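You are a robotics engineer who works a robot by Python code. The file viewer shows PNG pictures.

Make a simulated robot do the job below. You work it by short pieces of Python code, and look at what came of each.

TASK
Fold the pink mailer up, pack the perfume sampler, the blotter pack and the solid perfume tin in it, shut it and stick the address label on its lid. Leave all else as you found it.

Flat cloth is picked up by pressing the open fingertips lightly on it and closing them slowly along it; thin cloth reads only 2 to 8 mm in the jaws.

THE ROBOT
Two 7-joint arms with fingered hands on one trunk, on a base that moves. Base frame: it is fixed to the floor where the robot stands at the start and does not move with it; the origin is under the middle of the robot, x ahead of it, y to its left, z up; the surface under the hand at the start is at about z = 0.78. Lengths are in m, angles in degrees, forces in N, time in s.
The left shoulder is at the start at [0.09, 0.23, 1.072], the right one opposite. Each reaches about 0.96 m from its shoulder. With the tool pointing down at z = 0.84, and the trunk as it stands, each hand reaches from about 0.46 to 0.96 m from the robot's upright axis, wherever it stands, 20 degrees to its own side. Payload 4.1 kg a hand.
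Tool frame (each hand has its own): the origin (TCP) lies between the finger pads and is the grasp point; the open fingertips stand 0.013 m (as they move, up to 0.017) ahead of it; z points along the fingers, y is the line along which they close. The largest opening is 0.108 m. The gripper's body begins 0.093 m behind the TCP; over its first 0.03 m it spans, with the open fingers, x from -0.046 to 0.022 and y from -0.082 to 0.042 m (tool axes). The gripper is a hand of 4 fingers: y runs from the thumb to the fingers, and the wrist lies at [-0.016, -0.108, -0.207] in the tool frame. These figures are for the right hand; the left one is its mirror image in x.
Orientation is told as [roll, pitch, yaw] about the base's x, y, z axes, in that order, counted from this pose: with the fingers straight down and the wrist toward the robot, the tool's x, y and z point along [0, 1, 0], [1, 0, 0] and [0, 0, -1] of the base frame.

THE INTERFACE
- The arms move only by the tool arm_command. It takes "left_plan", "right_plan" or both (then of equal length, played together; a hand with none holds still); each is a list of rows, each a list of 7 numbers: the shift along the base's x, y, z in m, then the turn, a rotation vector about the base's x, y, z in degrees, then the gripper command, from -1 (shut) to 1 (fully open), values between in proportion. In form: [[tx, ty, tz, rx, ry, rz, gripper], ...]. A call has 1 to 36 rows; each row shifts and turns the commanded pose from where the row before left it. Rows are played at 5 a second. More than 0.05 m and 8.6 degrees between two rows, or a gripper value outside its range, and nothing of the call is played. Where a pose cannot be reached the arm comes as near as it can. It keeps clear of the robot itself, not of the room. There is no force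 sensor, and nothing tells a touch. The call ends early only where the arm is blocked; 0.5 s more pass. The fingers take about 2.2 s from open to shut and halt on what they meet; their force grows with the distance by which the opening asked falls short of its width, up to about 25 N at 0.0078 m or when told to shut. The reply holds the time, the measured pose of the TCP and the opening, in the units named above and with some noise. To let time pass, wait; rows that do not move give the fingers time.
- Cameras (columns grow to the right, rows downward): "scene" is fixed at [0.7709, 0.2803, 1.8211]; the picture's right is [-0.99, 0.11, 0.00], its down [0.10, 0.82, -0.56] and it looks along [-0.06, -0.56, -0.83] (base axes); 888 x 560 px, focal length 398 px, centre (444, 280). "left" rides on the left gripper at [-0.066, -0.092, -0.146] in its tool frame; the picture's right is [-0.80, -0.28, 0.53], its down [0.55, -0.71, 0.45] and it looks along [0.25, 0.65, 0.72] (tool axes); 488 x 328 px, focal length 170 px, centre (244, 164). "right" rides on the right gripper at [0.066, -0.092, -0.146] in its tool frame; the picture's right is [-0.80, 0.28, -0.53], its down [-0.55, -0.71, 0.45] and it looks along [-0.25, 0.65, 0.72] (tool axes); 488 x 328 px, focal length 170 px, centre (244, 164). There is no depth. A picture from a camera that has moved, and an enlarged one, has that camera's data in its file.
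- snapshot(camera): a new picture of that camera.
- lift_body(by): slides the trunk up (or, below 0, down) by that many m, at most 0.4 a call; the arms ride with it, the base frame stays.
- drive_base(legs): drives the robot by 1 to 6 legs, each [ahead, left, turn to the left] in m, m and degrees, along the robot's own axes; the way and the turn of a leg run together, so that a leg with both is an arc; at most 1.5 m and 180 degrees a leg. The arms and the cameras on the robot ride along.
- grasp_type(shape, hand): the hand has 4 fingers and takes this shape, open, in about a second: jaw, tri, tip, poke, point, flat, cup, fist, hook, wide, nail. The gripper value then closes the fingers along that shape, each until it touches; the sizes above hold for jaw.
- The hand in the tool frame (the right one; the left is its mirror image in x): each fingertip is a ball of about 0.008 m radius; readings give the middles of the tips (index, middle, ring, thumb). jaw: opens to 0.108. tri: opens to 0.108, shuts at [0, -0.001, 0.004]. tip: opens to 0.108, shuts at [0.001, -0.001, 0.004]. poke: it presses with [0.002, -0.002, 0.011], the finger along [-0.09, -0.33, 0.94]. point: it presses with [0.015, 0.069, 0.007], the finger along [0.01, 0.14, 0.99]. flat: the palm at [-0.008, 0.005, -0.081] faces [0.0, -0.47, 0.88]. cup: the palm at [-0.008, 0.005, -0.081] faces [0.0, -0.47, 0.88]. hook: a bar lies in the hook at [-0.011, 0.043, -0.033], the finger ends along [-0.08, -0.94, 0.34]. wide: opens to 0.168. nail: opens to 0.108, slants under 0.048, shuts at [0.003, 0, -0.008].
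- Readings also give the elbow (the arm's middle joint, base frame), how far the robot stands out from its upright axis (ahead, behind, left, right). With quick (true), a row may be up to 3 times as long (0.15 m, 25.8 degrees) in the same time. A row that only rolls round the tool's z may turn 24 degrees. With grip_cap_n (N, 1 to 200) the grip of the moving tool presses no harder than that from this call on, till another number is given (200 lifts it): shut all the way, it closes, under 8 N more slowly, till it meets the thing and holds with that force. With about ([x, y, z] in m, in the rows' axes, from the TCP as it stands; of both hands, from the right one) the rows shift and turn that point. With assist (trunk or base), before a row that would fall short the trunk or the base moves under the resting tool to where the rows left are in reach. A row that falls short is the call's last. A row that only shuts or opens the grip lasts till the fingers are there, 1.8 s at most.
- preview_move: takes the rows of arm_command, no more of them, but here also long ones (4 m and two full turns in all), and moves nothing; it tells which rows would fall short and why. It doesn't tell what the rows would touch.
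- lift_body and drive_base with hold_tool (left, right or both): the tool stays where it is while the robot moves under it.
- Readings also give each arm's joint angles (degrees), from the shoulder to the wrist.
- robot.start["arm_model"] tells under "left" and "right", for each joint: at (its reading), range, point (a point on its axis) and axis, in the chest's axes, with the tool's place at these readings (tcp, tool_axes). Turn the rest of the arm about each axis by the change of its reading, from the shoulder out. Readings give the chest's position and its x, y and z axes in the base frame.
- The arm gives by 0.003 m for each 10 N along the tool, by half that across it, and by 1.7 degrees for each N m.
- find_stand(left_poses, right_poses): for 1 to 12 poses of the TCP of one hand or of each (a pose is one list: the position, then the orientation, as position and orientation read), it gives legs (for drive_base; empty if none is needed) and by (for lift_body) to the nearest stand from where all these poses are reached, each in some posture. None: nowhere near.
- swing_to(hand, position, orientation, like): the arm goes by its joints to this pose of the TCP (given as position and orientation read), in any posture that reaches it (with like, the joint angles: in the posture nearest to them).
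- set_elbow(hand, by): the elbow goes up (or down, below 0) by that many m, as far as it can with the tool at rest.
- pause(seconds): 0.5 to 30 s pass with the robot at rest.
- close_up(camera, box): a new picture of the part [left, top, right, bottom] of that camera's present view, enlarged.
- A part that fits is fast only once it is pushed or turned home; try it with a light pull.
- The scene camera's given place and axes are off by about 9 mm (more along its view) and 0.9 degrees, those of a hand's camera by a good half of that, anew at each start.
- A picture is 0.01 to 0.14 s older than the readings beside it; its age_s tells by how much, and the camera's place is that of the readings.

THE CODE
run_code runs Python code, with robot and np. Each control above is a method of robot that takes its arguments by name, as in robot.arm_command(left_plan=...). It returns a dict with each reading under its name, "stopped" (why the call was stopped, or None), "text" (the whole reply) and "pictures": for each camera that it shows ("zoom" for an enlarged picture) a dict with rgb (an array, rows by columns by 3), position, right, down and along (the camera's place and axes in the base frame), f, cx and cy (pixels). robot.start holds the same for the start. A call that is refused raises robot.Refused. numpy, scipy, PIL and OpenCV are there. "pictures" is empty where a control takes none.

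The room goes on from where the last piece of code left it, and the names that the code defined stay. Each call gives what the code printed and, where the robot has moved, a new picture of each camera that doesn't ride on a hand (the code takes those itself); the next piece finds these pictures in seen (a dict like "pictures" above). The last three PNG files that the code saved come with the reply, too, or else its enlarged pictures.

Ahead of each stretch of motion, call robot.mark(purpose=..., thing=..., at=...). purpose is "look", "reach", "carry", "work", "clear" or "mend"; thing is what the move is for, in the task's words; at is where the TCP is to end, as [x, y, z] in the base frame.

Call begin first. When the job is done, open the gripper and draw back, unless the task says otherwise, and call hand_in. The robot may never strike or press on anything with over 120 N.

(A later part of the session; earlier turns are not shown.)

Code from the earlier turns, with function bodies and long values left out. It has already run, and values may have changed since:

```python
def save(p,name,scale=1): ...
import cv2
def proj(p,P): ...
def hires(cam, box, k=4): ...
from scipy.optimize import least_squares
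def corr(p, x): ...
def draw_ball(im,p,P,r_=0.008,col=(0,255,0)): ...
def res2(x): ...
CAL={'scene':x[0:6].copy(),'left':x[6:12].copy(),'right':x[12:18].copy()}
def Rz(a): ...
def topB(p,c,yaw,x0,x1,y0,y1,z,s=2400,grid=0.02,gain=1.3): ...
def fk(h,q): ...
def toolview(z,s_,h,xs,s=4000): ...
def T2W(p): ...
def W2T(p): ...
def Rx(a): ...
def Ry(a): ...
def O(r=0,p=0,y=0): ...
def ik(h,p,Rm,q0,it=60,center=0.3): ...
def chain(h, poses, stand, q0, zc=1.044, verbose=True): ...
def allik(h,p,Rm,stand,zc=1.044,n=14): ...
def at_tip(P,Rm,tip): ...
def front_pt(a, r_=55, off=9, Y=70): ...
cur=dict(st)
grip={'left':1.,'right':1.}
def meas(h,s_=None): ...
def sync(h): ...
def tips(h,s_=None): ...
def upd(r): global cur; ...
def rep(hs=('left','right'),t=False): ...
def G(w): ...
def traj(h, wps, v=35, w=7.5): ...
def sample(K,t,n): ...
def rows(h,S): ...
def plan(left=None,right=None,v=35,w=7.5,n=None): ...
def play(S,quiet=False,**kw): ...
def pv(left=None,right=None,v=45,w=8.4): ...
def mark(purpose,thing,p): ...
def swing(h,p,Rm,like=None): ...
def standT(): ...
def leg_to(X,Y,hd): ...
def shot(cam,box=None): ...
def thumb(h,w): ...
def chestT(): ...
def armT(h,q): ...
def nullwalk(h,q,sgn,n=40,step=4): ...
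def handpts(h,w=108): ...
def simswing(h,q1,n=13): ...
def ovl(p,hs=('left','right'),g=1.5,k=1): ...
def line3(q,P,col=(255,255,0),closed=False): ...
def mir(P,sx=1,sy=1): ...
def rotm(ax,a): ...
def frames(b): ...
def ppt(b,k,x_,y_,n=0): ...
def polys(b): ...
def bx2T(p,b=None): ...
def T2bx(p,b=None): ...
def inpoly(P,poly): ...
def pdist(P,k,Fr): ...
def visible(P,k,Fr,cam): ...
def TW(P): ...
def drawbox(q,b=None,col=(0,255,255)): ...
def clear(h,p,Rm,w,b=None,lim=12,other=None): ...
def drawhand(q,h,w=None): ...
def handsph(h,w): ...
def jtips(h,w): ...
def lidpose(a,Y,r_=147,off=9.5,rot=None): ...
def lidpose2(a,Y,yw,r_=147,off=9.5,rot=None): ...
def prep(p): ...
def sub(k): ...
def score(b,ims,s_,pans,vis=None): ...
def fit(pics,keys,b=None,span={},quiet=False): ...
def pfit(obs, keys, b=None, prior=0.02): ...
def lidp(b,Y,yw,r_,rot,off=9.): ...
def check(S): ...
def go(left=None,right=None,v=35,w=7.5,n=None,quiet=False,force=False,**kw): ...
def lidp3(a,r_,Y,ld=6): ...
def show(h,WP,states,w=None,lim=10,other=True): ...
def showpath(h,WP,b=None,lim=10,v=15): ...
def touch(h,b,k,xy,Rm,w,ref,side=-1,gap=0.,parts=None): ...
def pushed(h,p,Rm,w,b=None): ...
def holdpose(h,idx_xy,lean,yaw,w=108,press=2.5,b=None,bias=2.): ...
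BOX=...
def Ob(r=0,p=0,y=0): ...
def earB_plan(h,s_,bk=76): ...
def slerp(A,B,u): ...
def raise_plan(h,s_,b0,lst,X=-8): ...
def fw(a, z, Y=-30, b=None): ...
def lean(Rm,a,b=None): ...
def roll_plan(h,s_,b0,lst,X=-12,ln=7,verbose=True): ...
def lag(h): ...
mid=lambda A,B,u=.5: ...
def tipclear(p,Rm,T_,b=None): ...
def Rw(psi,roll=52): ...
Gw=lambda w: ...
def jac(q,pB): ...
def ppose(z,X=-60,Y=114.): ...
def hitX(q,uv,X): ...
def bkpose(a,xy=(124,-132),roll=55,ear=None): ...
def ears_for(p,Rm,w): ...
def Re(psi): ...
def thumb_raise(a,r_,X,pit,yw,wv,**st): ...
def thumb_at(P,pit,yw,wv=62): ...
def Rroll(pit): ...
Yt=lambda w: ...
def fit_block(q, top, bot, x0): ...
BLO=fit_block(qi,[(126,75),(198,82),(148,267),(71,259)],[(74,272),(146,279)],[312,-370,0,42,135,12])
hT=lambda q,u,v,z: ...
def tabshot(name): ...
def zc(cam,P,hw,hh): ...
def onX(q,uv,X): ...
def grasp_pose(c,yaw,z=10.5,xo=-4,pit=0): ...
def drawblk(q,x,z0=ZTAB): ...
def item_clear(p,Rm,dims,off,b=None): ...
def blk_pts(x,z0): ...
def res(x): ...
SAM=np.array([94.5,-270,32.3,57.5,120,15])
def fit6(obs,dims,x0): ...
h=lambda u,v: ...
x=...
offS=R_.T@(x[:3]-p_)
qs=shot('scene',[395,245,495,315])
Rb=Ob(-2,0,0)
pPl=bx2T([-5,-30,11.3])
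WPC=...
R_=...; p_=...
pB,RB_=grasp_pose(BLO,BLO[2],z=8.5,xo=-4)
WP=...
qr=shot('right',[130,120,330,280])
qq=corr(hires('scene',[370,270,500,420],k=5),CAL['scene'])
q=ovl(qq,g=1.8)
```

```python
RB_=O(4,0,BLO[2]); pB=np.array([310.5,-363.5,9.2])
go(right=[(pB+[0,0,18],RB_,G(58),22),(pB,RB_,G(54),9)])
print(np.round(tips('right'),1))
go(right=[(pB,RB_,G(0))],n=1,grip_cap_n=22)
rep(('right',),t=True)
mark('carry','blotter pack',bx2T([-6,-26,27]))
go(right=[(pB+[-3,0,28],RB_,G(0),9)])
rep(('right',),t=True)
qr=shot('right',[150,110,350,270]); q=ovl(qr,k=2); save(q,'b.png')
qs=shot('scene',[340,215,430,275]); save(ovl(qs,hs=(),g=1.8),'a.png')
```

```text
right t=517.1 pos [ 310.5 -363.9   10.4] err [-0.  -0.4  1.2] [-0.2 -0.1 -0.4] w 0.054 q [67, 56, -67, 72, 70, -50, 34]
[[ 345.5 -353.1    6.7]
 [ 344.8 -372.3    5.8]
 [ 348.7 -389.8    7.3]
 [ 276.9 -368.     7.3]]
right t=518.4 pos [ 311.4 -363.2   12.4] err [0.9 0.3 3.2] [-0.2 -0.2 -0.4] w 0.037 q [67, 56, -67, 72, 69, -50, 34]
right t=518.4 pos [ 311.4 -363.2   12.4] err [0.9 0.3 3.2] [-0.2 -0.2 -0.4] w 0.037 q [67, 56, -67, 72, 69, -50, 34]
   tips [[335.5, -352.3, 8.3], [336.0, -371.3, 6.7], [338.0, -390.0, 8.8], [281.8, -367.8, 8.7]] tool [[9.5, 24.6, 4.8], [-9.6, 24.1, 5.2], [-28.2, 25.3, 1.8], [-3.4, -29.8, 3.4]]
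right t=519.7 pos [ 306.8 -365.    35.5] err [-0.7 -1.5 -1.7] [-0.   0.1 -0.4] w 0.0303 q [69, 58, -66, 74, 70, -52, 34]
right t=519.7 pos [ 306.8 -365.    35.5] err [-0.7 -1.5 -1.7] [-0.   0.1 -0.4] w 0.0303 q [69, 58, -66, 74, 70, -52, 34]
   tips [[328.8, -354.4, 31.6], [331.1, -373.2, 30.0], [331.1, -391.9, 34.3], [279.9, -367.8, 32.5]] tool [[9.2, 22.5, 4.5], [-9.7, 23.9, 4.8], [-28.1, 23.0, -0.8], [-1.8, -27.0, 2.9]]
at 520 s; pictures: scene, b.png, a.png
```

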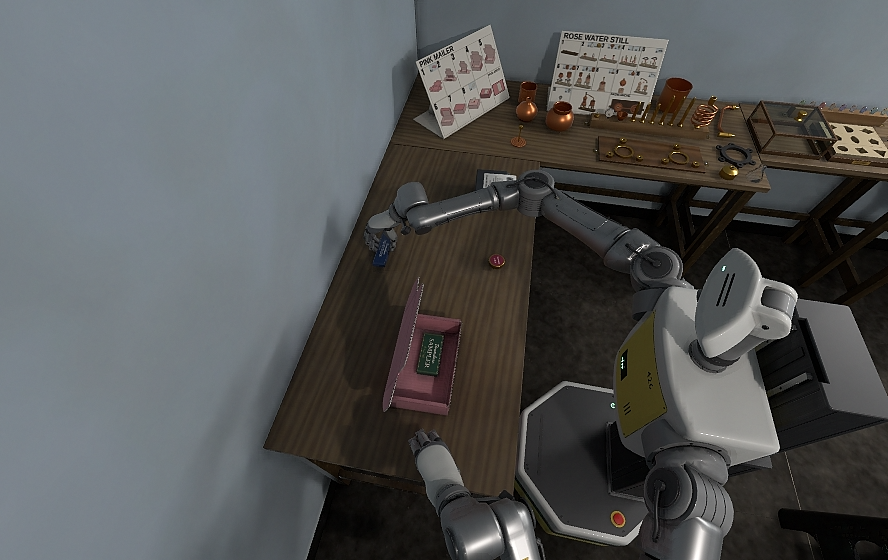

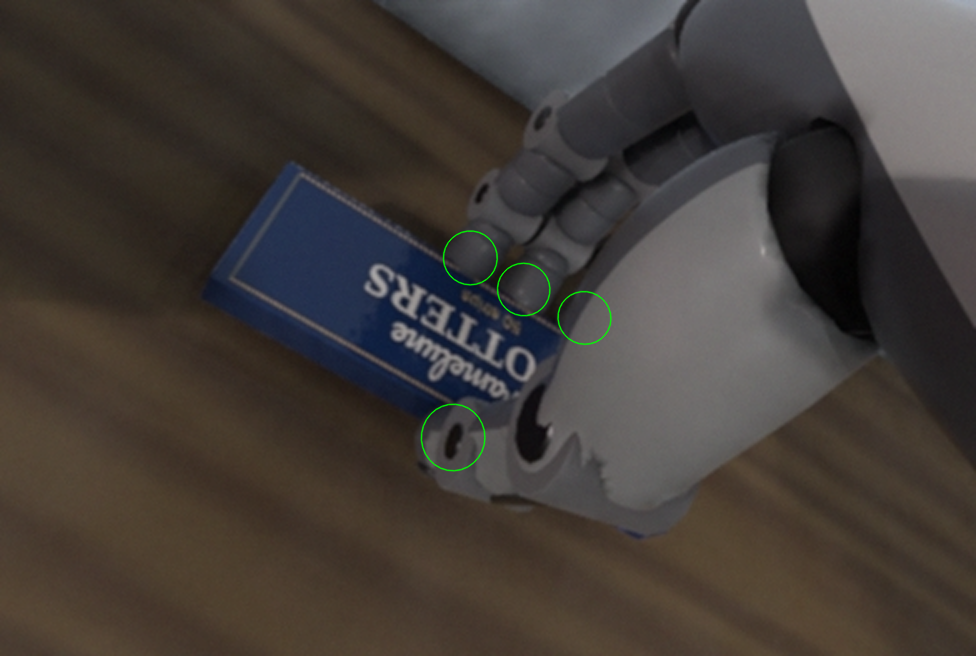

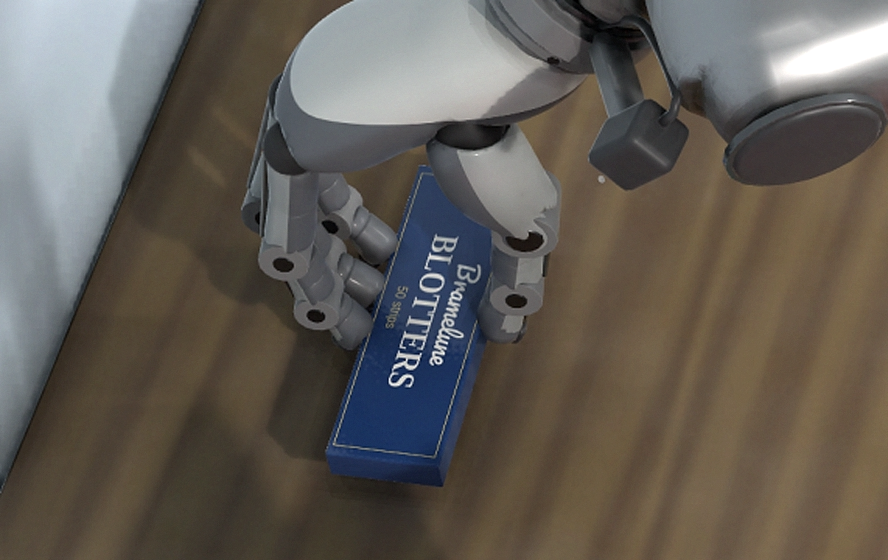

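```python
x=fit6([(qr,(1,1,1),h(292,161)),(qr,(-1,1,1),h(213,274)),(qr,(-1,1,-1),h(201,297)),(qr,(-1,-1,-1),h(640,538)),(qs,(1,1,1),(326,450)),(qs,(-1,1,1),(438,462)),(qs,(1,1,-1),(331,473)),(qs,(-1,1,-1),(442,486)),(qs,(1,-1,1),(420,165))],[40,130,12],[306,-369,30,3,0,0])
Rr=Rz(x[3])@Ry(x[4])@Rx(x[5]); print('tips in item frame',np.round((tips('right')-x[:3])@Rr,1))
p_,R_=meas('right'); offB=R_.T@(x[:3]-p_); RinB=R_.T@Rr; print(np.round(offB,1))
qq2=shot('scene',[395,310,485,390]); save(ovl(qq2,hs=(),g=1.8),'a.png')
```

```text
[ 3.027e+02 -3.660e+02  3.220e+01  2.600e+00  2.000e-01  1.900e+00] [2.4 0.6 0.3 1.9 0.7 1.2 0.5 1.  1.8]
tips in item frame [[ 26.7  10.4  -0.8]
 [ 28.1  -8.5  -1.8]
 [ 27.2 -27.1   3.2]
 [-22.8  -0.8   0.3]]
[-1.1 -4.2  3.3]
at 520 s; pictures: a.png
```

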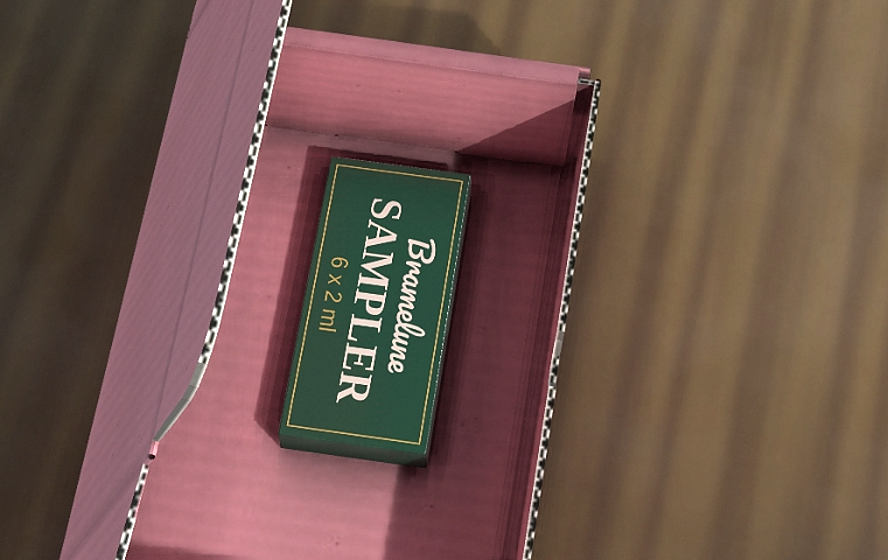

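```python
C4=np.array([T2bx(hT(qq2,u,v,14.5)) for u,v in[(331,156),(472,174),(428,454),(281,436)]]); print(np.round(C4,1),np.round(C4.mean(0),1))
cS=C4.mean(0); Rb=Ob(3,0,0); pPl=bx2T([cS[0],cS[1]+3,14.5+6.5])-Rb@offB; print(np.round(T2bx(pPl),1))
WPC=[(np.array([270,-355,72.]),O(4,-2,3),G(0),25),(np.array([130,-300,104.]),O(4,-6,5),G(0)),(bx2T([-24,-190,108]),Ob(4,-6,3),G(0)),(bx2T([-22,-55,106]),Ob(4,-6,0),G(0)),(bx2T([-17,-29,86]),Ob(4,-4,0),G(0),22),(pPl+[0,0,22],Ob(3,0,0),G(0),18),(pPl+[0,0,1],Rb,G(0),7)]
for i,(p_,R_,g_) in enumerate(plan(right=WPC,v=20)['right']):
    c=clear('right',p_,R_,42,BOX,10); d=item_clear(p_,R_,[40,130,12],offB)
    if c or d: print(i,np.round(T2bx(p_)),c,'|',d)
mark('carry','blotter pack',pPl)
go(right=WPC[:3],v=32)
assert cur['right_grip_width']>0.025
qr=shot('right',[150,110,350,270]); q=ovl(qr,k=2); save(q,'a.png')
go(right=WPC[3:],v=30)
qr=shot('right'); q=ovl(qr,k=2); drawbox(q); save(q,'b.png')
```

```text
[[ 22.7 -95.9  14.5]
 [-35.7 -96.   14.5]
 [-35.9  24.1  14.5]
 [ 21.3  24.9  14.5]] [ -6.9 -35.7  14.5]
[ -2.7 -31.8  24.3]
22 [-19. -40.  95.]  | stripR 12, innerR 12
right t=522.5 pos [  70.2 -207.5  108.6] err [ 0.7 -1.5  0.6] [ 0.  -0.1 -0.1] w 0.0025 q [64, 74, -62, 136, 48, -72, 80]
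Traceback (most recent call last):
  File "code225", line 9, in <module>
    assert cur['right_grip_width']>0.025
           ^^^^^^^^^^^^^^^^^^^^^^^^^^^^^
AssertionError
at 523 s; pictures: scene
```

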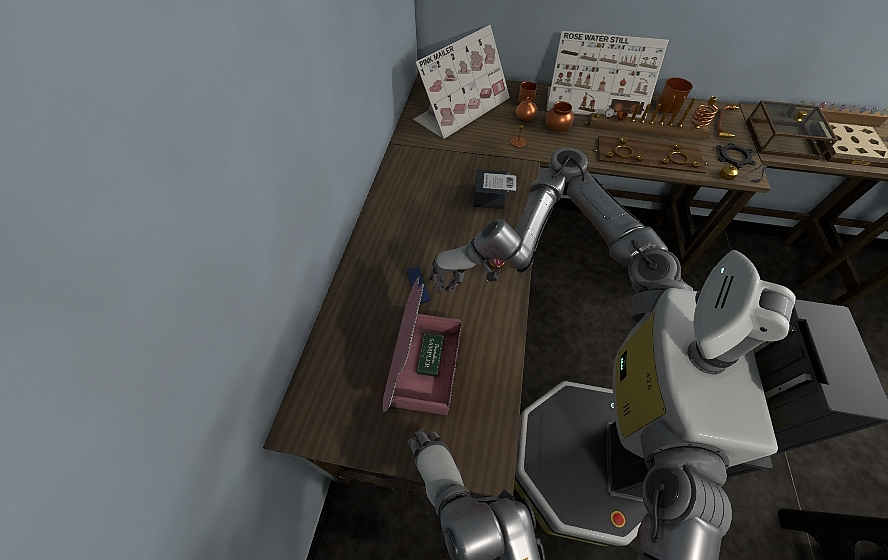

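```python
qs=shot('scene',[385,255,457,313]); save(ovl(qs,hs=(),g=1.8),'a.png')
qr=shot('right'); save(ovl(qr,g=1.8,k=2),'b.png'); rep(t=True)
ql=shot('left'); save(ovl(ql,g=1.8,k=2),'c.png')
print({k:v for k,v in cur.items() if 'right' in k or 'chest' in k}); print(cur['text'])
```

```text
left t=522.5 pos [  2.6 231.3 123.3] err [ 1.6  0.3 -1.7] [-0.1  0.1  0.2] w 0.0534 q [28, 76, -17, 139, 79, -54, 15]
   tips [[17.3, 199.6, 127.8], [32.7, 210.7, 128.3], [46.0, 223.9, 132.0], [-16.1, 258.8, 111.3]] tool [[-9.2, 33.7, 4.4], [9.7, 35.3, 4.3], [28.4, 34.8, 0.3], [3.5, -35.0, 3.0]]
right t=522.5 pos [  70.2 -207.5  108.6] err [ 0.7 -1.5  0.6] [ 0.  -0.1 -0.1] w 0.0025 q [64, 74, -62, 136, 48, -72, 80]
   tips [[78.3, -198.0, 106.3], [79.2, -216.1, 105.2], [83.9, -234.4, 108.3], [61.9, -207.2, 104.2]] tool [[8.4, 8.7, 3.8], [-9.7, 7.6, 3.6], [-28.1, 10.8, -0.5], [0.9, -8.7, 3.6]]
{'right_position': [0.704, -0.3185, 0.8916], 'right_orientation': [4.0, -6.1, -12.3], 'right_grip_width': 0.0025, 'right_shape': 'jaw', 'right_fingertips': [[0.0084, 0.0087, 0.0038], [-0.0097, 0.0076, 0.0036], [-0.0281, 0.0108, -0.0005], [0.0009, -0.0087, 0.0036]], 'right_joint angles': [64.4, 74.1, -62.3, 136.5, 47.5, -71.6, 79.7], 'right_elbow': [0.3208, -0.559, 1.0618], "right joints allow a turn about the tool's z of": [90.0, -240.0], 'chest position': [0.2077, 0.0609, 1.0419], 'chest axes': [[0.9519, -0.3063, -0.0034], [0.3063, 0.9519, -0.0002], [0.0033, -0.0008, 1.0]]}
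time: 522.5
left_position: [0.7762, 0.1196, 0.9063]
left_orientation: [-0.1, -15.0, -67.9]
left_grip_width: 0.0534
left_shape: jaw
left_fingertips: [[-0.0092, 0.0337, 0.0044], [0.0097, 0.0353, 0.0043], [0.0284, 0.0348, 0.0003], [0.0035, -0.035, 0.003]]
left_joint angles: [28.5, 76.5, -16.9, 138.7, 79.4, -53.7, 14.6]
left_elbow: [0.5793, 0.5669, 0.9815]
right_position: [0.704, -0.3185, 0.8916]
right_orientation: [4.0, -6.1, -12.3]
right_grip_width: 0.0025
right_shape: jaw
right_fingertips: [[0.0084, 0.0087, 0.0038], [-0.0097, 0.0076, 0.0036], [-0.0281, 0.0108, -0.0005], [0.0009, -0.0087, 0.0036]]
right_joint angles: [64.4, 74.1, -62.3, 136.5, 47.5, -71.6, 79.7]
right_elbow: [0.3208, -0.559, 1.0618]
right joints allow a turn about the tool's z of: [90.0, -240.0]
trunk travel left (down, up): [-0.552, 0.388]
robot x, y, heading: [0.2034, 0.0623, -17.9]
stands out: [0.643, 0.289, 0.674, 0.621]
chest position: [0.2077, 0.0609, 1.0419]
chest axes: [[0.9519, -0.3063, -0.0034], [0.3063, 0.9519, -0.0002], [0.0033, -0.0008, 1.0]]
at 523 s; pictures: a.png, b.png, c.png
```

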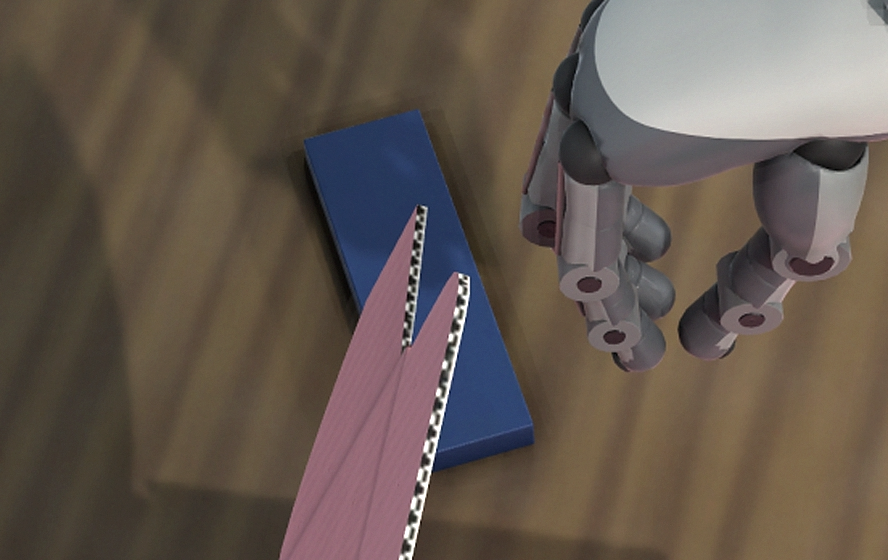

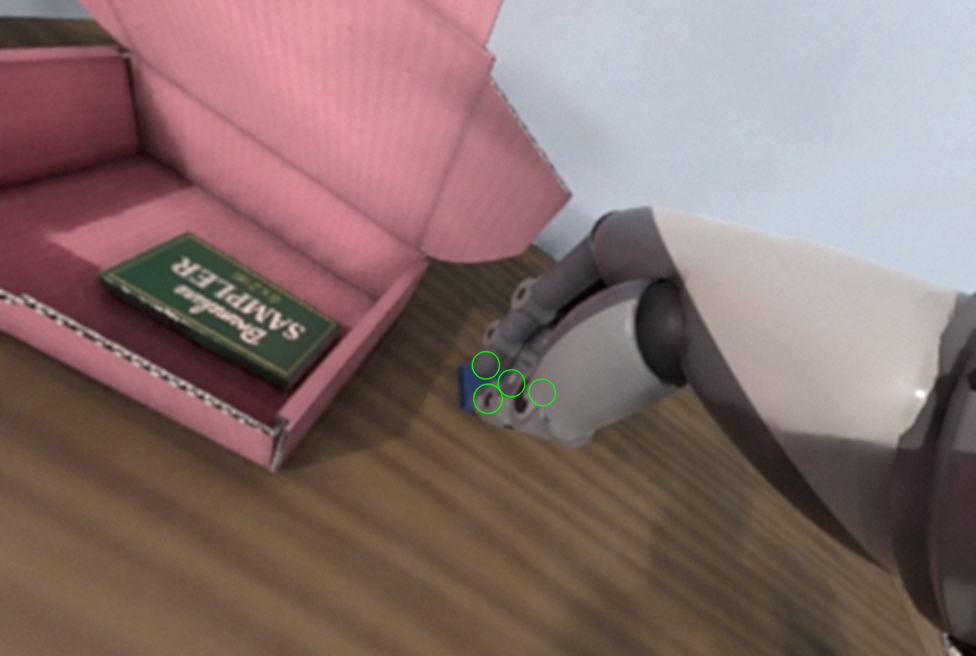

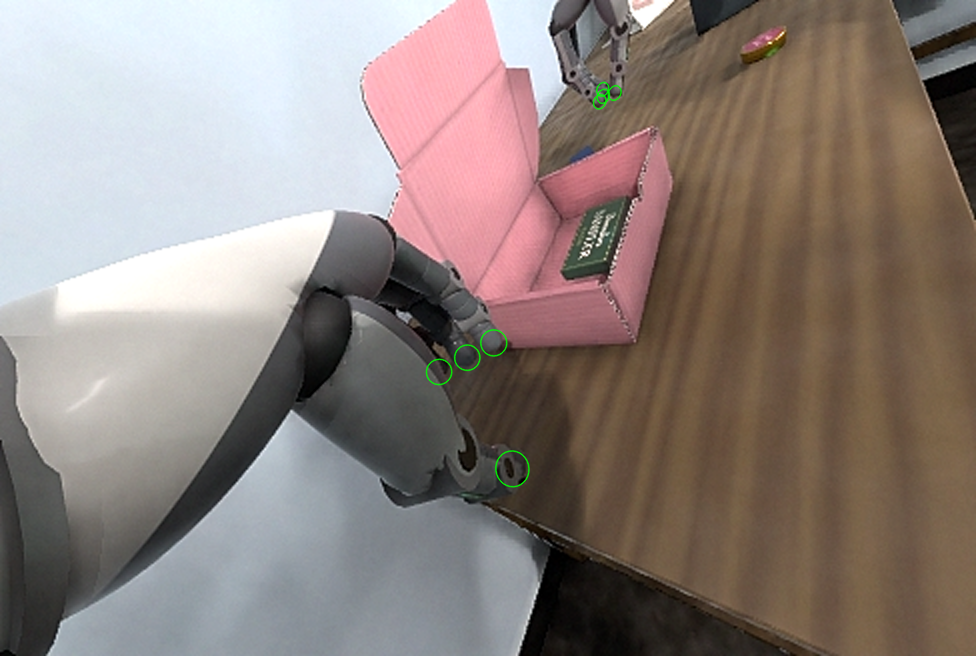

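```python
def fitflat(obs,dims,x0,z0=-2.):
    def r_(x):
        e=[]
        for q_,sg,uv in obs:
            P=TW((np.array([x[0],x[1],z0+dims[2]/2])+Rz(x[2])@(np.array(sg)*np.array(dims)/2))[None])[0]; e.append((proj(q_,P)-uv)/q_['f']*np.linalg.norm(P-q_['position'])*1000)
        return np.concatenate(e)
    s_=least_squares(r_,x0); print(np.round(s_.x,1),np.round(np.linalg.norm(s_.fun.reshape(-1,2),axis=1),1)); return np.r_[s_.x,dims]
BLO=fitflat([(qs,(1,-1,1),(304,142)),(qs,(-1,-1,1),(418,110)),(qs,(-1,1,1),(533,425)),(qs,(-1,1,-1),(534,443))],[40,130,11],[160,-270,28])
print(np.linalg.norm(hT(qs,304,142,9)-hT(qs,418,110,9)))
mark('mend','blotter pack',[BLO[0],BLO[1],10])
r=upd(robot.grasp_type(shape='nail',hand='right')); grip['right']=1.0; rep(('right',),t=True)
print(r['text'][:300])
```

```text
[ 167.2 -272.1   29.4] [0.8 0.2 0.4 0.4]
39.51435141092747
right t=523.4 pos [  70.4 -207.6  108.6] err [ 0.8 -1.6  0.6] [ 0.1  0.1 -0. ] w 0.1026 q [64, 74, -62, 136, 48, -71, 80]
   tips [[129.0, -198.9, 111.2], [60.9, -222.0, 155.5], [60.1, -239.2, 163.4], [13.1, -220.9, 100.0]] tool [[2.3, 59.2, 3.7], [-9.9, -6.0, -48.6], [-26.3, -7.8, -57.9], [-7.5, -58.9, 2.0]]
time: 523.4
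left_position: [0.7762, 0.1198, 0.9063]
left_orientation: [-0.1, -15.0, -67.9]
left_grip_width: 0.0534
left_shape: jaw
left_fingertips: [[-0.0092, 0.0337, 0.0044], [0.0097, 0.0353, 0.0043], [0.0284, 0.0348, 0.0003], [0.0035, -0.035, 0.003]]
left_joint angles: [28.5, 76.5, -16.9, 138.7, 7
at 523 s; pictures: scene
```

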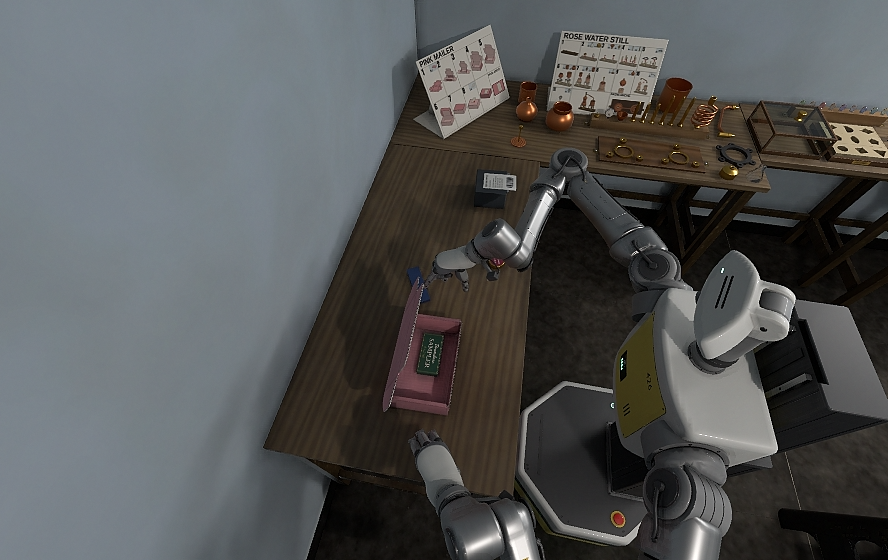

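```python
RB_=O(0,0,BLO[2]); pB=np.array([BLO[0],BLO[1],0.])
go(right=[(np.array([95,-255,98.]),O(2,-4,18),G(66)),(pB+[-4,-2,42],RB_,G(48))],v=30)
rep(('right',),t=True)
qr=shot('right',[150,130,330,280]); q=ovl(qr,k=2); drawblk(q,BLO,-2); save(q,'b.png')
qs=shot('scene',[385,235,475,305]); q=ovl(qs,g=1.8); drawblk(q,BLO,-2); save(q,'a.png')
ql=shot('left',[250,0,350,90]); save(ovl(ql,g=1.5,k=2),'c.png')
```

```text
right t=525.3 pos [ 161.7 -276.3   41.8] err [-1.5 -2.2 -0.2] [-0.2  0.1  0.2] w 0.0471 q [65, 72, -68, 110, 70, -50, 30]
right t=525.3 pos [ 161.7 -276.3   41.8] err [-1.5 -2.2 -0.2] [-0.2  0.1  0.2] w 0.0471 q [65, 72, -68, 110, 70, -50, 30]
   tips [[186.9, -260.8, 48.5], [163.6, -285.5, 93.2], [167.7, -304.3, 102.3], [134.2, -293.7, 47.6]] tool [[1.0, 29.6, -6.8], [-9.0, -3.0, -51.4], [-27.4, -8.8, -60.4], [-1.5, -32.5, -5.7]]
at 525 s; pictures: scene, b.png, a.png, c.png
```

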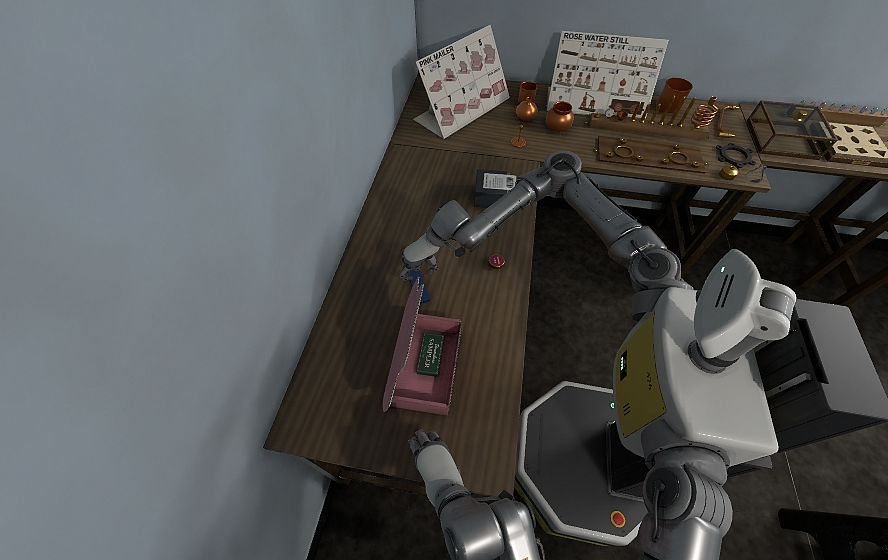

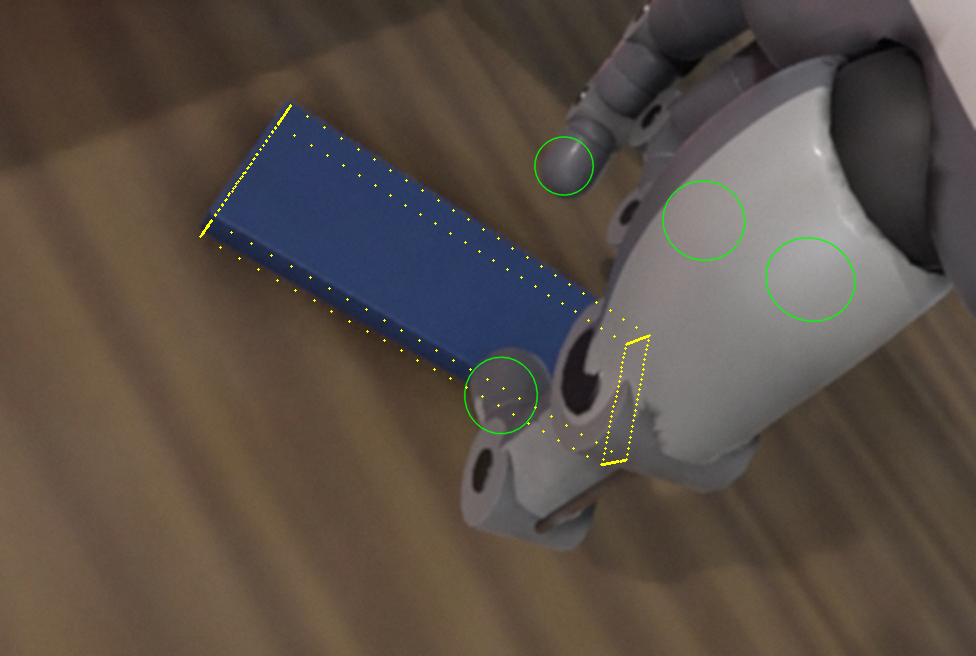

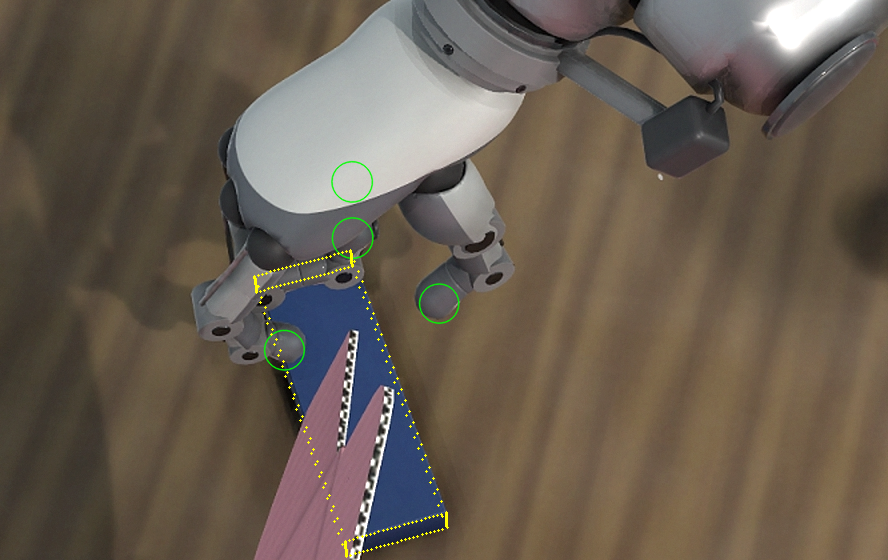

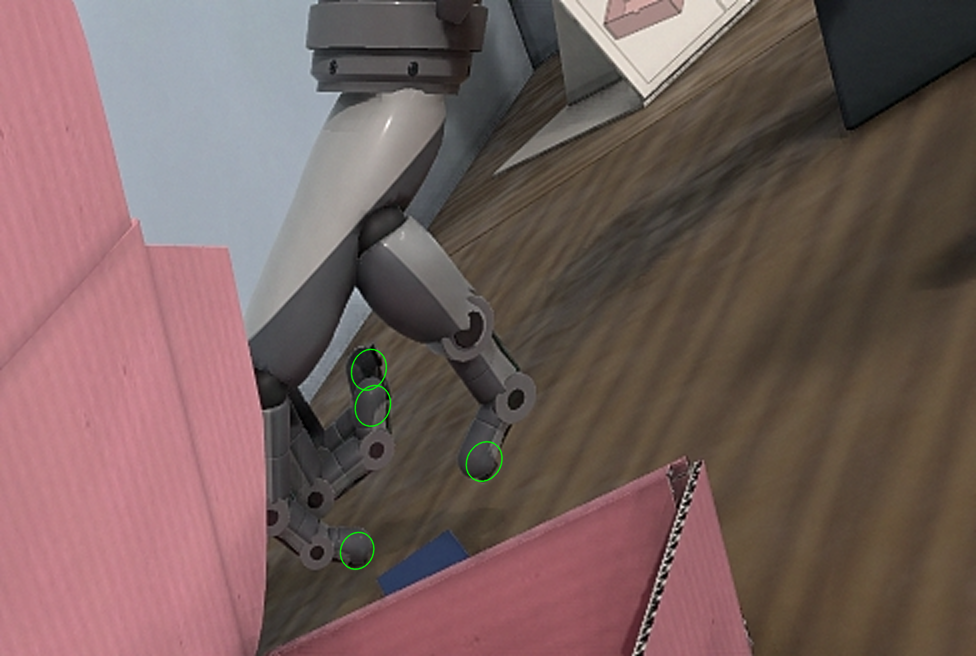

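```python
pB=np.array([BLO[0],BLO[1],0.])+RB_[:,1]*1.5
go(right=[(pB+[0,0,18],RB_,G(48),14),(pB,RB_,G(48),6)])
print(np.round(tips('right'),1))
go(right=[(pB,RB_,G(0))],n=1,grip_cap_n=8)
rep(('right',),t=True)
mark('carry','blotter pack',bx2T([-6,-30,18]))
go(right=[(pB+[0,0,24],RB_,G(0),8)])
rep(('right',),t=True)
qr=shot('right',[150,110,350,270]); q=ovl(qr,k=2); save(q,'b.png')
qs=shot('scene',[385,245,475,315]); save(ovl(qs,hs=(),g=1.8),'a.png')
```

```text
right t=526.7 pos [ 1.661e+02 -2.730e+02 -2.000e-01] err [-2.3 -1.6 -0.2] [-0.2 -0.   0.1] w 0.0487 q [62, 69, -68, 108, 65, -47, 31]
[[ 192.6 -257.7    6.4]
 [ 167.2 -283.    51.1]
 [ 173.4 -300.1   60. ]
 [ 139.1 -291.     8.7]]
right t=528.2 pos [ 165.9 -273.    -0.3] err [-2.5 -1.6 -0.3] [-0.2 -0.   0.1] w 0.036 q [62, 69, -68, 108, 65, -47, 31]
right t=528.2 pos [ 165.9 -273.    -0.3] err [-2.5 -1.6 -0.3] [-0.2 -0.   0.1] w 0.036 q [62, 69, -68, 108, 65, -47, 31]
   tips [[186.5, -260.3, 8.4], [167.5, -283.7, 57.6], [172.6, -299.7, 65.9], [142.9, -286.3, 8.9]] tool [[0.9, 24.1, -8.7], [-10.3, -4.0, -57.9], [-26.7, -7.5, -66.1], [-0.2, -26.6, -9.2]]
right t=529.2 pos [ 168.4 -272.7   24.5] err [-0.1 -1.4  0.5] [-0.2 -0.   0.1] w 0.0347 q [64, 70, -67, 109, 68, -49, 30]
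right t=529.2 pos [ 168.4 -272.7   24.5] err [-0.1 -1.4  0.5] [-0.2 -0.   0.1] w 0.0347 q [64, 70, -67, 109, 68, -49, 30]
   tips [[190.1, -260.1, 31.8], [170.5, -282.8, 87.9], [176.8, -298.7, 94.5], [145.3, -286.0, 33.7]] tool [[0.3, 25.1, -7.3], [-10.0, -3.2, -63.4], [-27.0, -5.6, -69.9], [-0.2, -26.6, -9.2]]
at 529 s; pictures: scene, b.png, a.png
```

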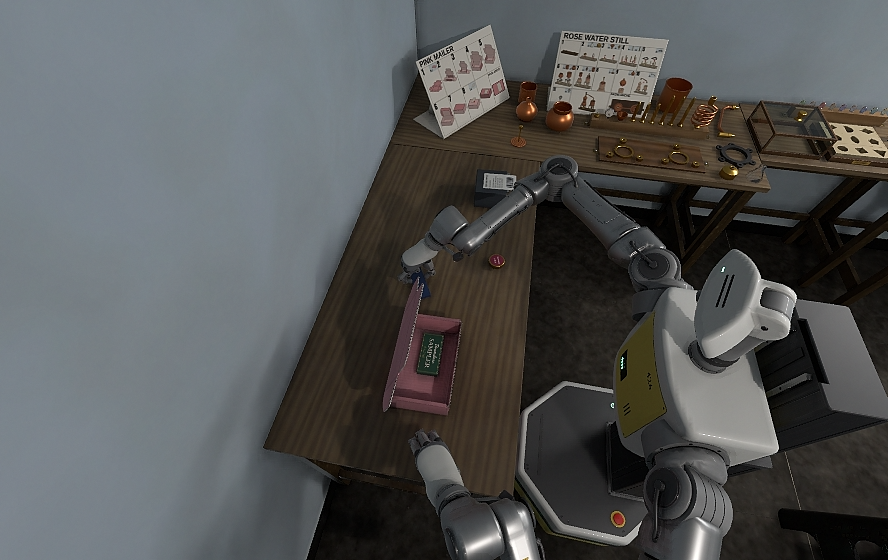

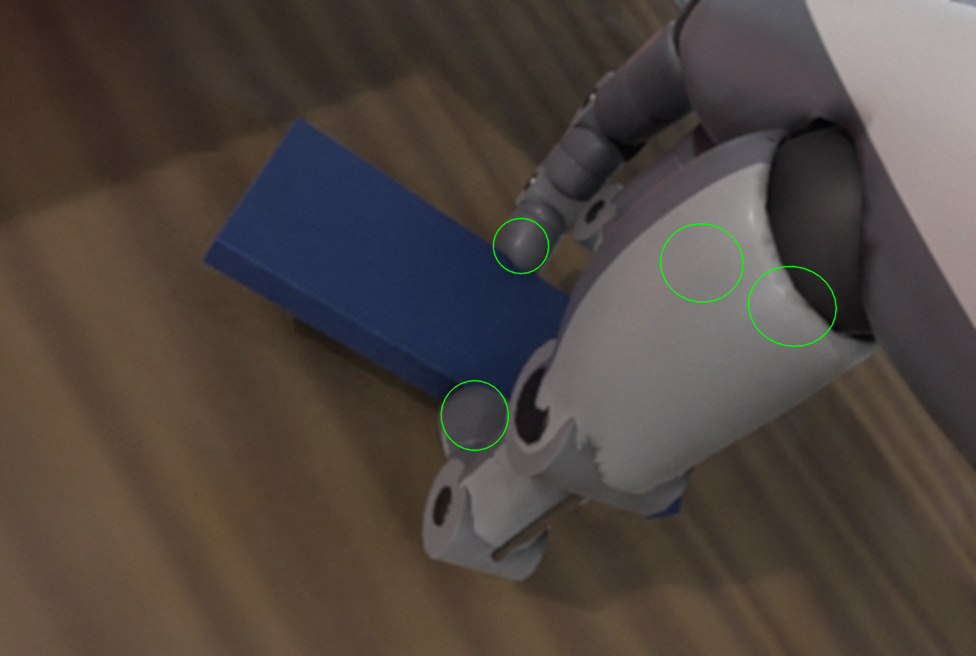

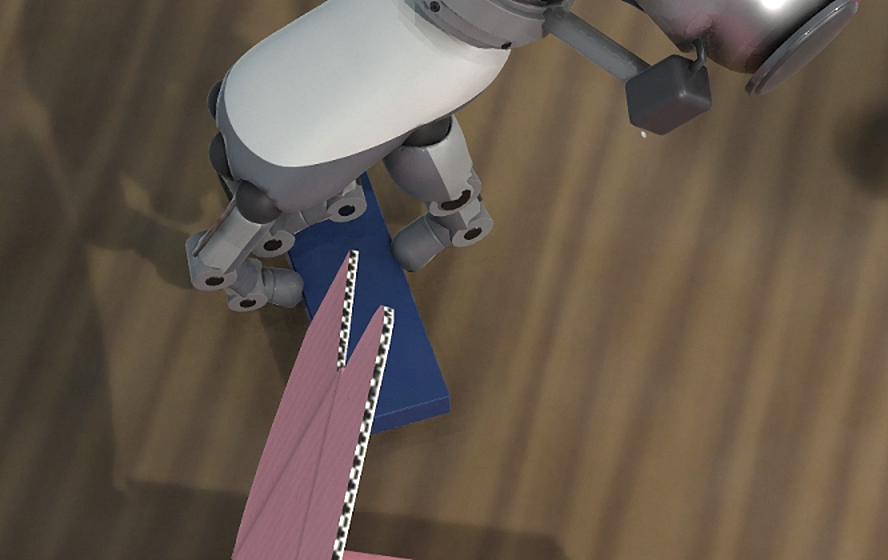

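```python
ql=shot('left',[265,55,315,90]); save(ovl(ql,hs=('right',),g=1.5,k=2),'c.png')
x=fit6([(qr,(1,1,1),h(298,117)),(qr,(-1,1,1),h(216,237)),(qr,(-1,1,-1),h(204,260)),(qr,(-1,-1,-1),h(680,513)),(qs,(-1,1,1),(450,396)),(qs,(-1,1,-1),(450,412))],[39.5,130,11],[168,-272,28,29,0,0])
Rr=Rz(x[3])@Ry(x[4])@Rx(x[5]); print('tips in item frame',np.round((tips('right')[[0,3]]-x[:3])@Rr,1))
p_,R_=meas('right'); offB=R_.T@(x[:3]-p_); RinB=R_.T@Rr; print(np.round(offB,1))
```

```text
[ 165.4 -271.7   33.9   30.2    1.7   -4.2] [0.3 0.1 0.4 0.1 0.6 0.5]
tips in item frame [[ 27.2  -2.2  -1.5]
 [-24.5  -2.1  -1.1]]
[ 2.3 -2.1 -9.4]
at 529 s; pictures: c.png
```

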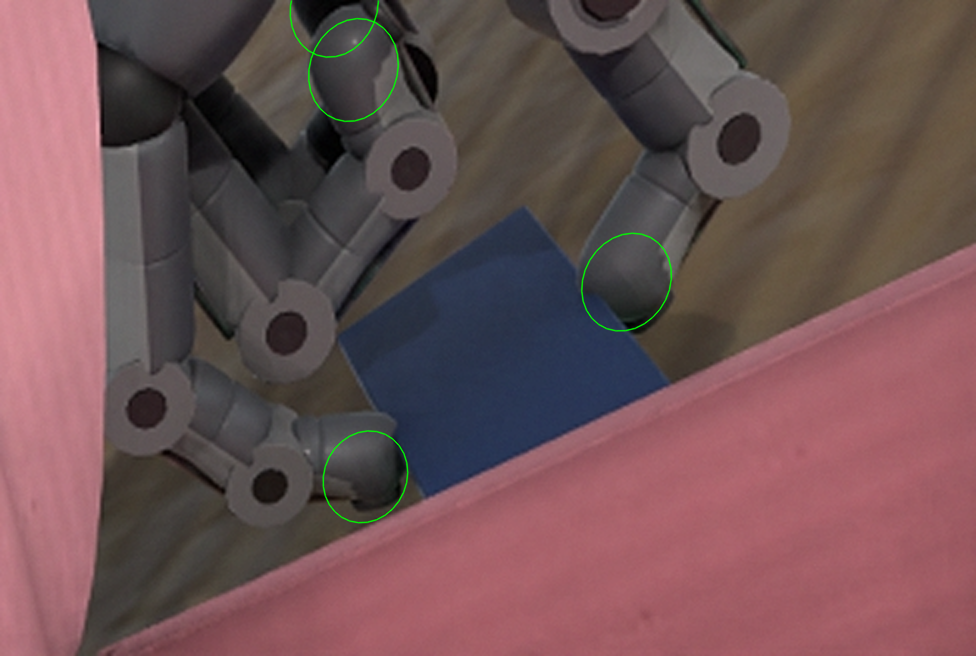

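```python
go(right=[(np.array([128,-264,52.]),O(1,0,21),G(0)),(bx2T([-16,-212,92]),Ob(2,-3,6),G(0))],v=16,w=4)
rep(('right',),t=True)
qr2=shot('right',[150,110,350,270]); q=ovl(qr2,k=2); save(q,'b.png')
qs=shot('scene',[395,245,495,315]); save(ovl(qs,hs=(),g=1.8),'a.png')
```

```text
right t=531.3 pos [  78.3 -227.2   92. ] err [-0.3  0.4 -0. ] [-0.4 -0.2 -0.2] w 0.0347 q [63, 75, -63, 133, 50, -68, 72]
right t=531.3 pos [  78.3 -227.2   92. ] err [-0.3  0.4 -0. ] [-0.4 -0.2 -0.2] w 0.0347 q [63, 75, -63, 133, 50, -68, 72]
   tips [[102.7, -223.4, 100.7], [73.6, -239.8, 154.8], [73.5, -257.2, 160.7], [51.7, -231.7, 99.7]] tool [[0.3, 25.1, -7.3], [-10.0, -3.2, -63.4], [-27.0, -5.6, -69.9], [-0.2, -26.6, -9.2]]
at 531 s; pictures: scene, b.png, a.png
```

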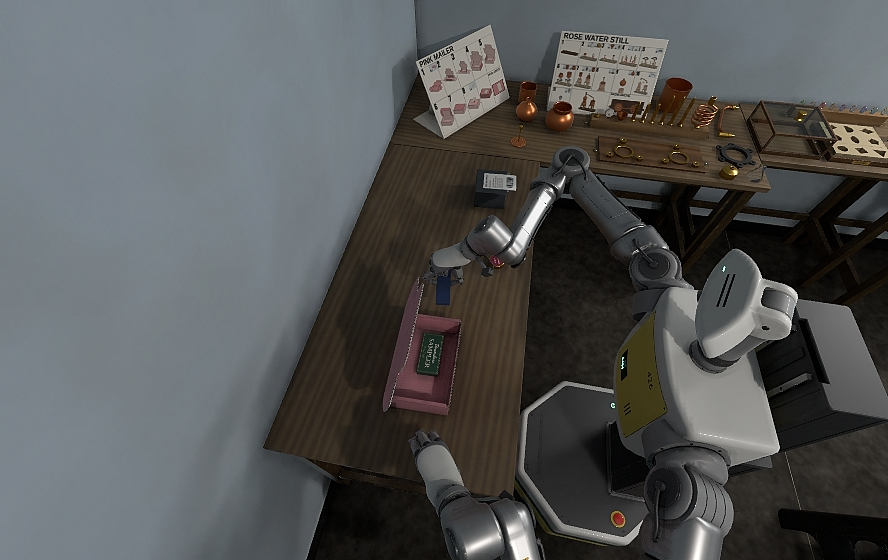

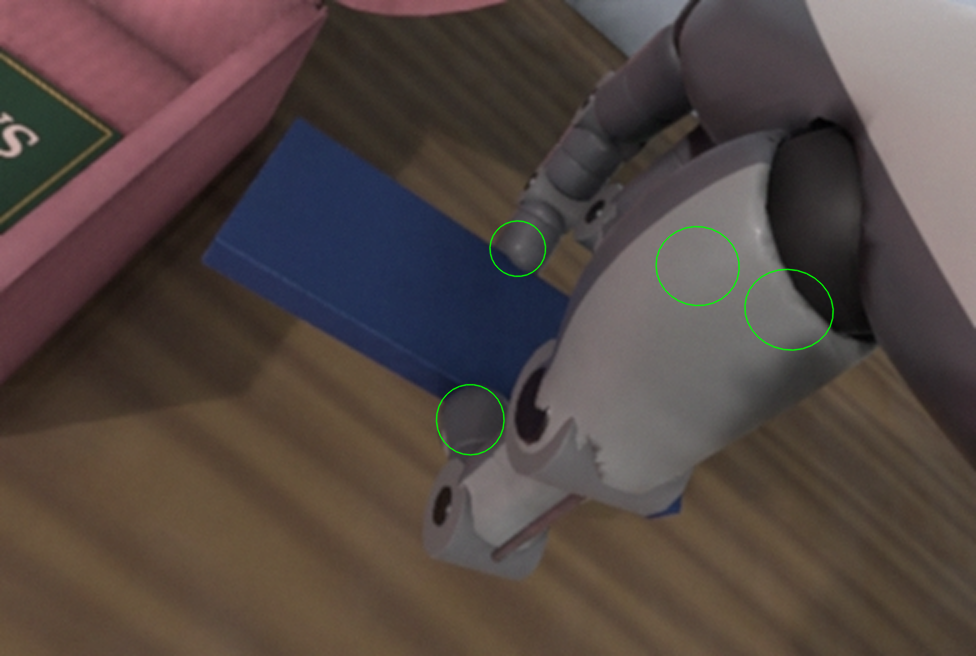

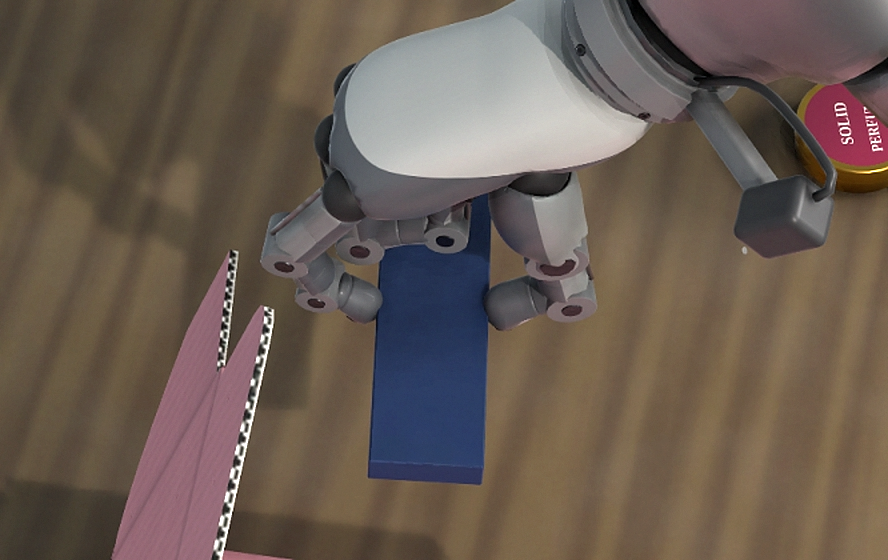

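```python
Rb=Ob(2.5,0,0); pPl=bx2T([cS[0]+1.5,cS[1]+2,15.5])
WPC=[(bx2T([-25,-150,95]),Ob(3,-5,2),G(0)),(bx2T([-24,-52,93]),Ob(3,-5,0),G(0)),(bx2T([-20,-32,76]),Ob(3,-4,0),G(0)),(bx2T([-7,-33,36]),Ob(3,0,0),G(0),14),(pPl,Rb,G(0),6)]
for i,(p_,R_,g_) in enumerate(plan(right=WPC,v=18)['right']):
    d=item_clear(p_,R_,[40,130,12],offB); P=p_+R_@np.array([0,55,-35.]); e=min(pdist(P[None],k,frames(BOX))[0] for k in('lid','wingR','back'))-10
    if d or e<10: print(i,np.round(T2bx(p_)),round(e),'|',d)
mark('carry','blotter pack',pPl)
go(right=WPC,v=18)
qr=shot('right'); q=ovl(qr,k=2); drawbox(q); save(q,'b.png')
qq2=shot('scene',[385,305,485,395]); save(ovl(qq2,hs=(),g=1.8),'a.png')
```

```text
right t=535.0 pos [ 78.9 -48.5  16. ] err [-1.2  0.6  0.5] [-0.2  0.1 -0.1] w 0.0352 q [69, 45, -74, 124, 40, -86, 93]
at 535 s; pictures: scene, b.png, a.png
```

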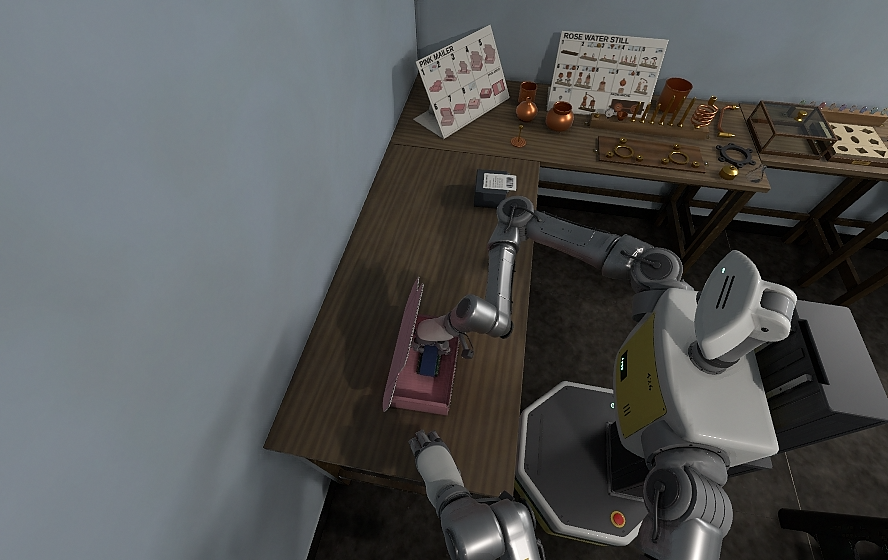

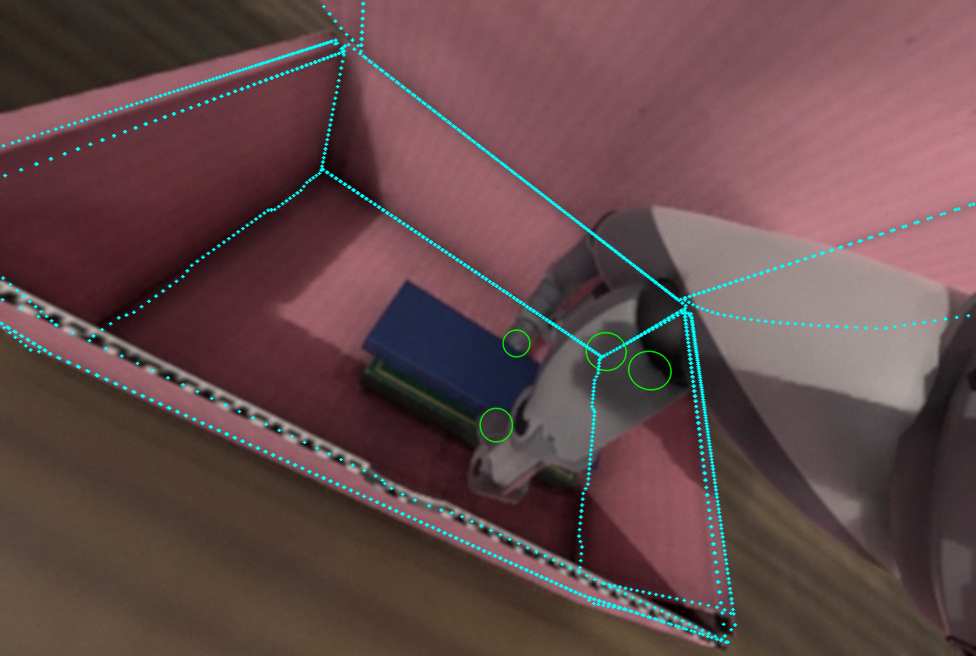

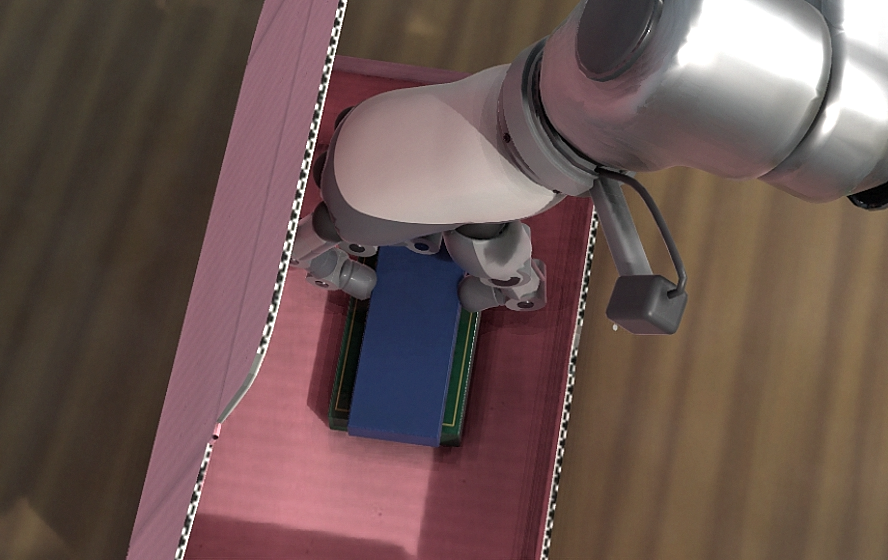

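```python
mark('clear','blotter pack',bx2T([-24,-45,92]))
go(right=[(pPl+[0,0,2],Rb,G(50))],n=1)
TIN=np.array([-64.,-407.5]); RT_=O(0,0,32); pT_=np.array([*TIN,0])
WP=[(bx2T([-9,-33,45]),Ob(2,-1,0),G(50),20),(bx2T([-25,-48,92]),Ob(2,-5,0),G(50)),(bx2T([-32,-190,98]),Ob(1,-5,10),G(60)),(np.array([-15,-345,85.]),O(0,-2,27),G(70)),(pT_+[0,0,58],RT_,G(76))]
mark('reach','solid perfume tin',pT_+[0,0,10])
go(right=WP,v=40)
r=upd(robot.grasp_type(shape='tri',hand='right')); grip['right']=1.0; rep(('right',),t=True)
def drawtin(q,c,z0=-2,hh=15,r_=25):
    for z in(z0,z0+hh):
        P=TW(np.array([[c[0]+r_*np.cos(a),c[1]+r_*np.sin(a),z] for a in np.linspace(0,2*np.pi,60)]))
        for uv in proj(q,P): cv2.circle(q['rgb'],tuple(np.round(uv-.5).astype(int).tolist()),1,(255,255,0),-1)
qr=shot('right',[150,130,330,280]); q=ovl(qr,k=2); drawtin(q,TIN); save(q,'b.png')
qq2=shot('scene',[375,295,495,425]); q=ovl(qq2,hs=(),g=1.8); drawbox(q); save(q,'a.png')
```

```text
right t=536.3 pos [ 77.8 -48.8  16.2] err [-2.3  0.2 -1.3] [-0.3  0.3 -0.1] w 0.0501 q [69, 45, -74, 124, 40, -86, 92]
right t=540.2 pos [ -65.2 -409.    54.7] err [-1.2 -1.5 -3.3] [-0.2  0.2 -0.1] w 0.074 q [49, 114, -68, 140, 81, -26, 17]
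right t=541.1 pos [ -65.2 -409.1   54.6] err [-1.2 -1.6 -3.4] [-0.3  0.3 -0.1] w 0.1053 q [49, 114, -68, 140, 81, -26, 17]
   tips [[-19.1, -370.3, 50.4], [-11.4, -387.3, 51.0], [-56.3, -434.9, 114.3], [-112.6, -447.4, 53.1]] tool [[8.5, 59.7, 3.8], [-10.0, 57.2, 3.2], [-26.7, -6.5, -59.6], [-7.5, -60.5, 1.9]]
at 541 s; pictures: scene, b.png, a.png
```

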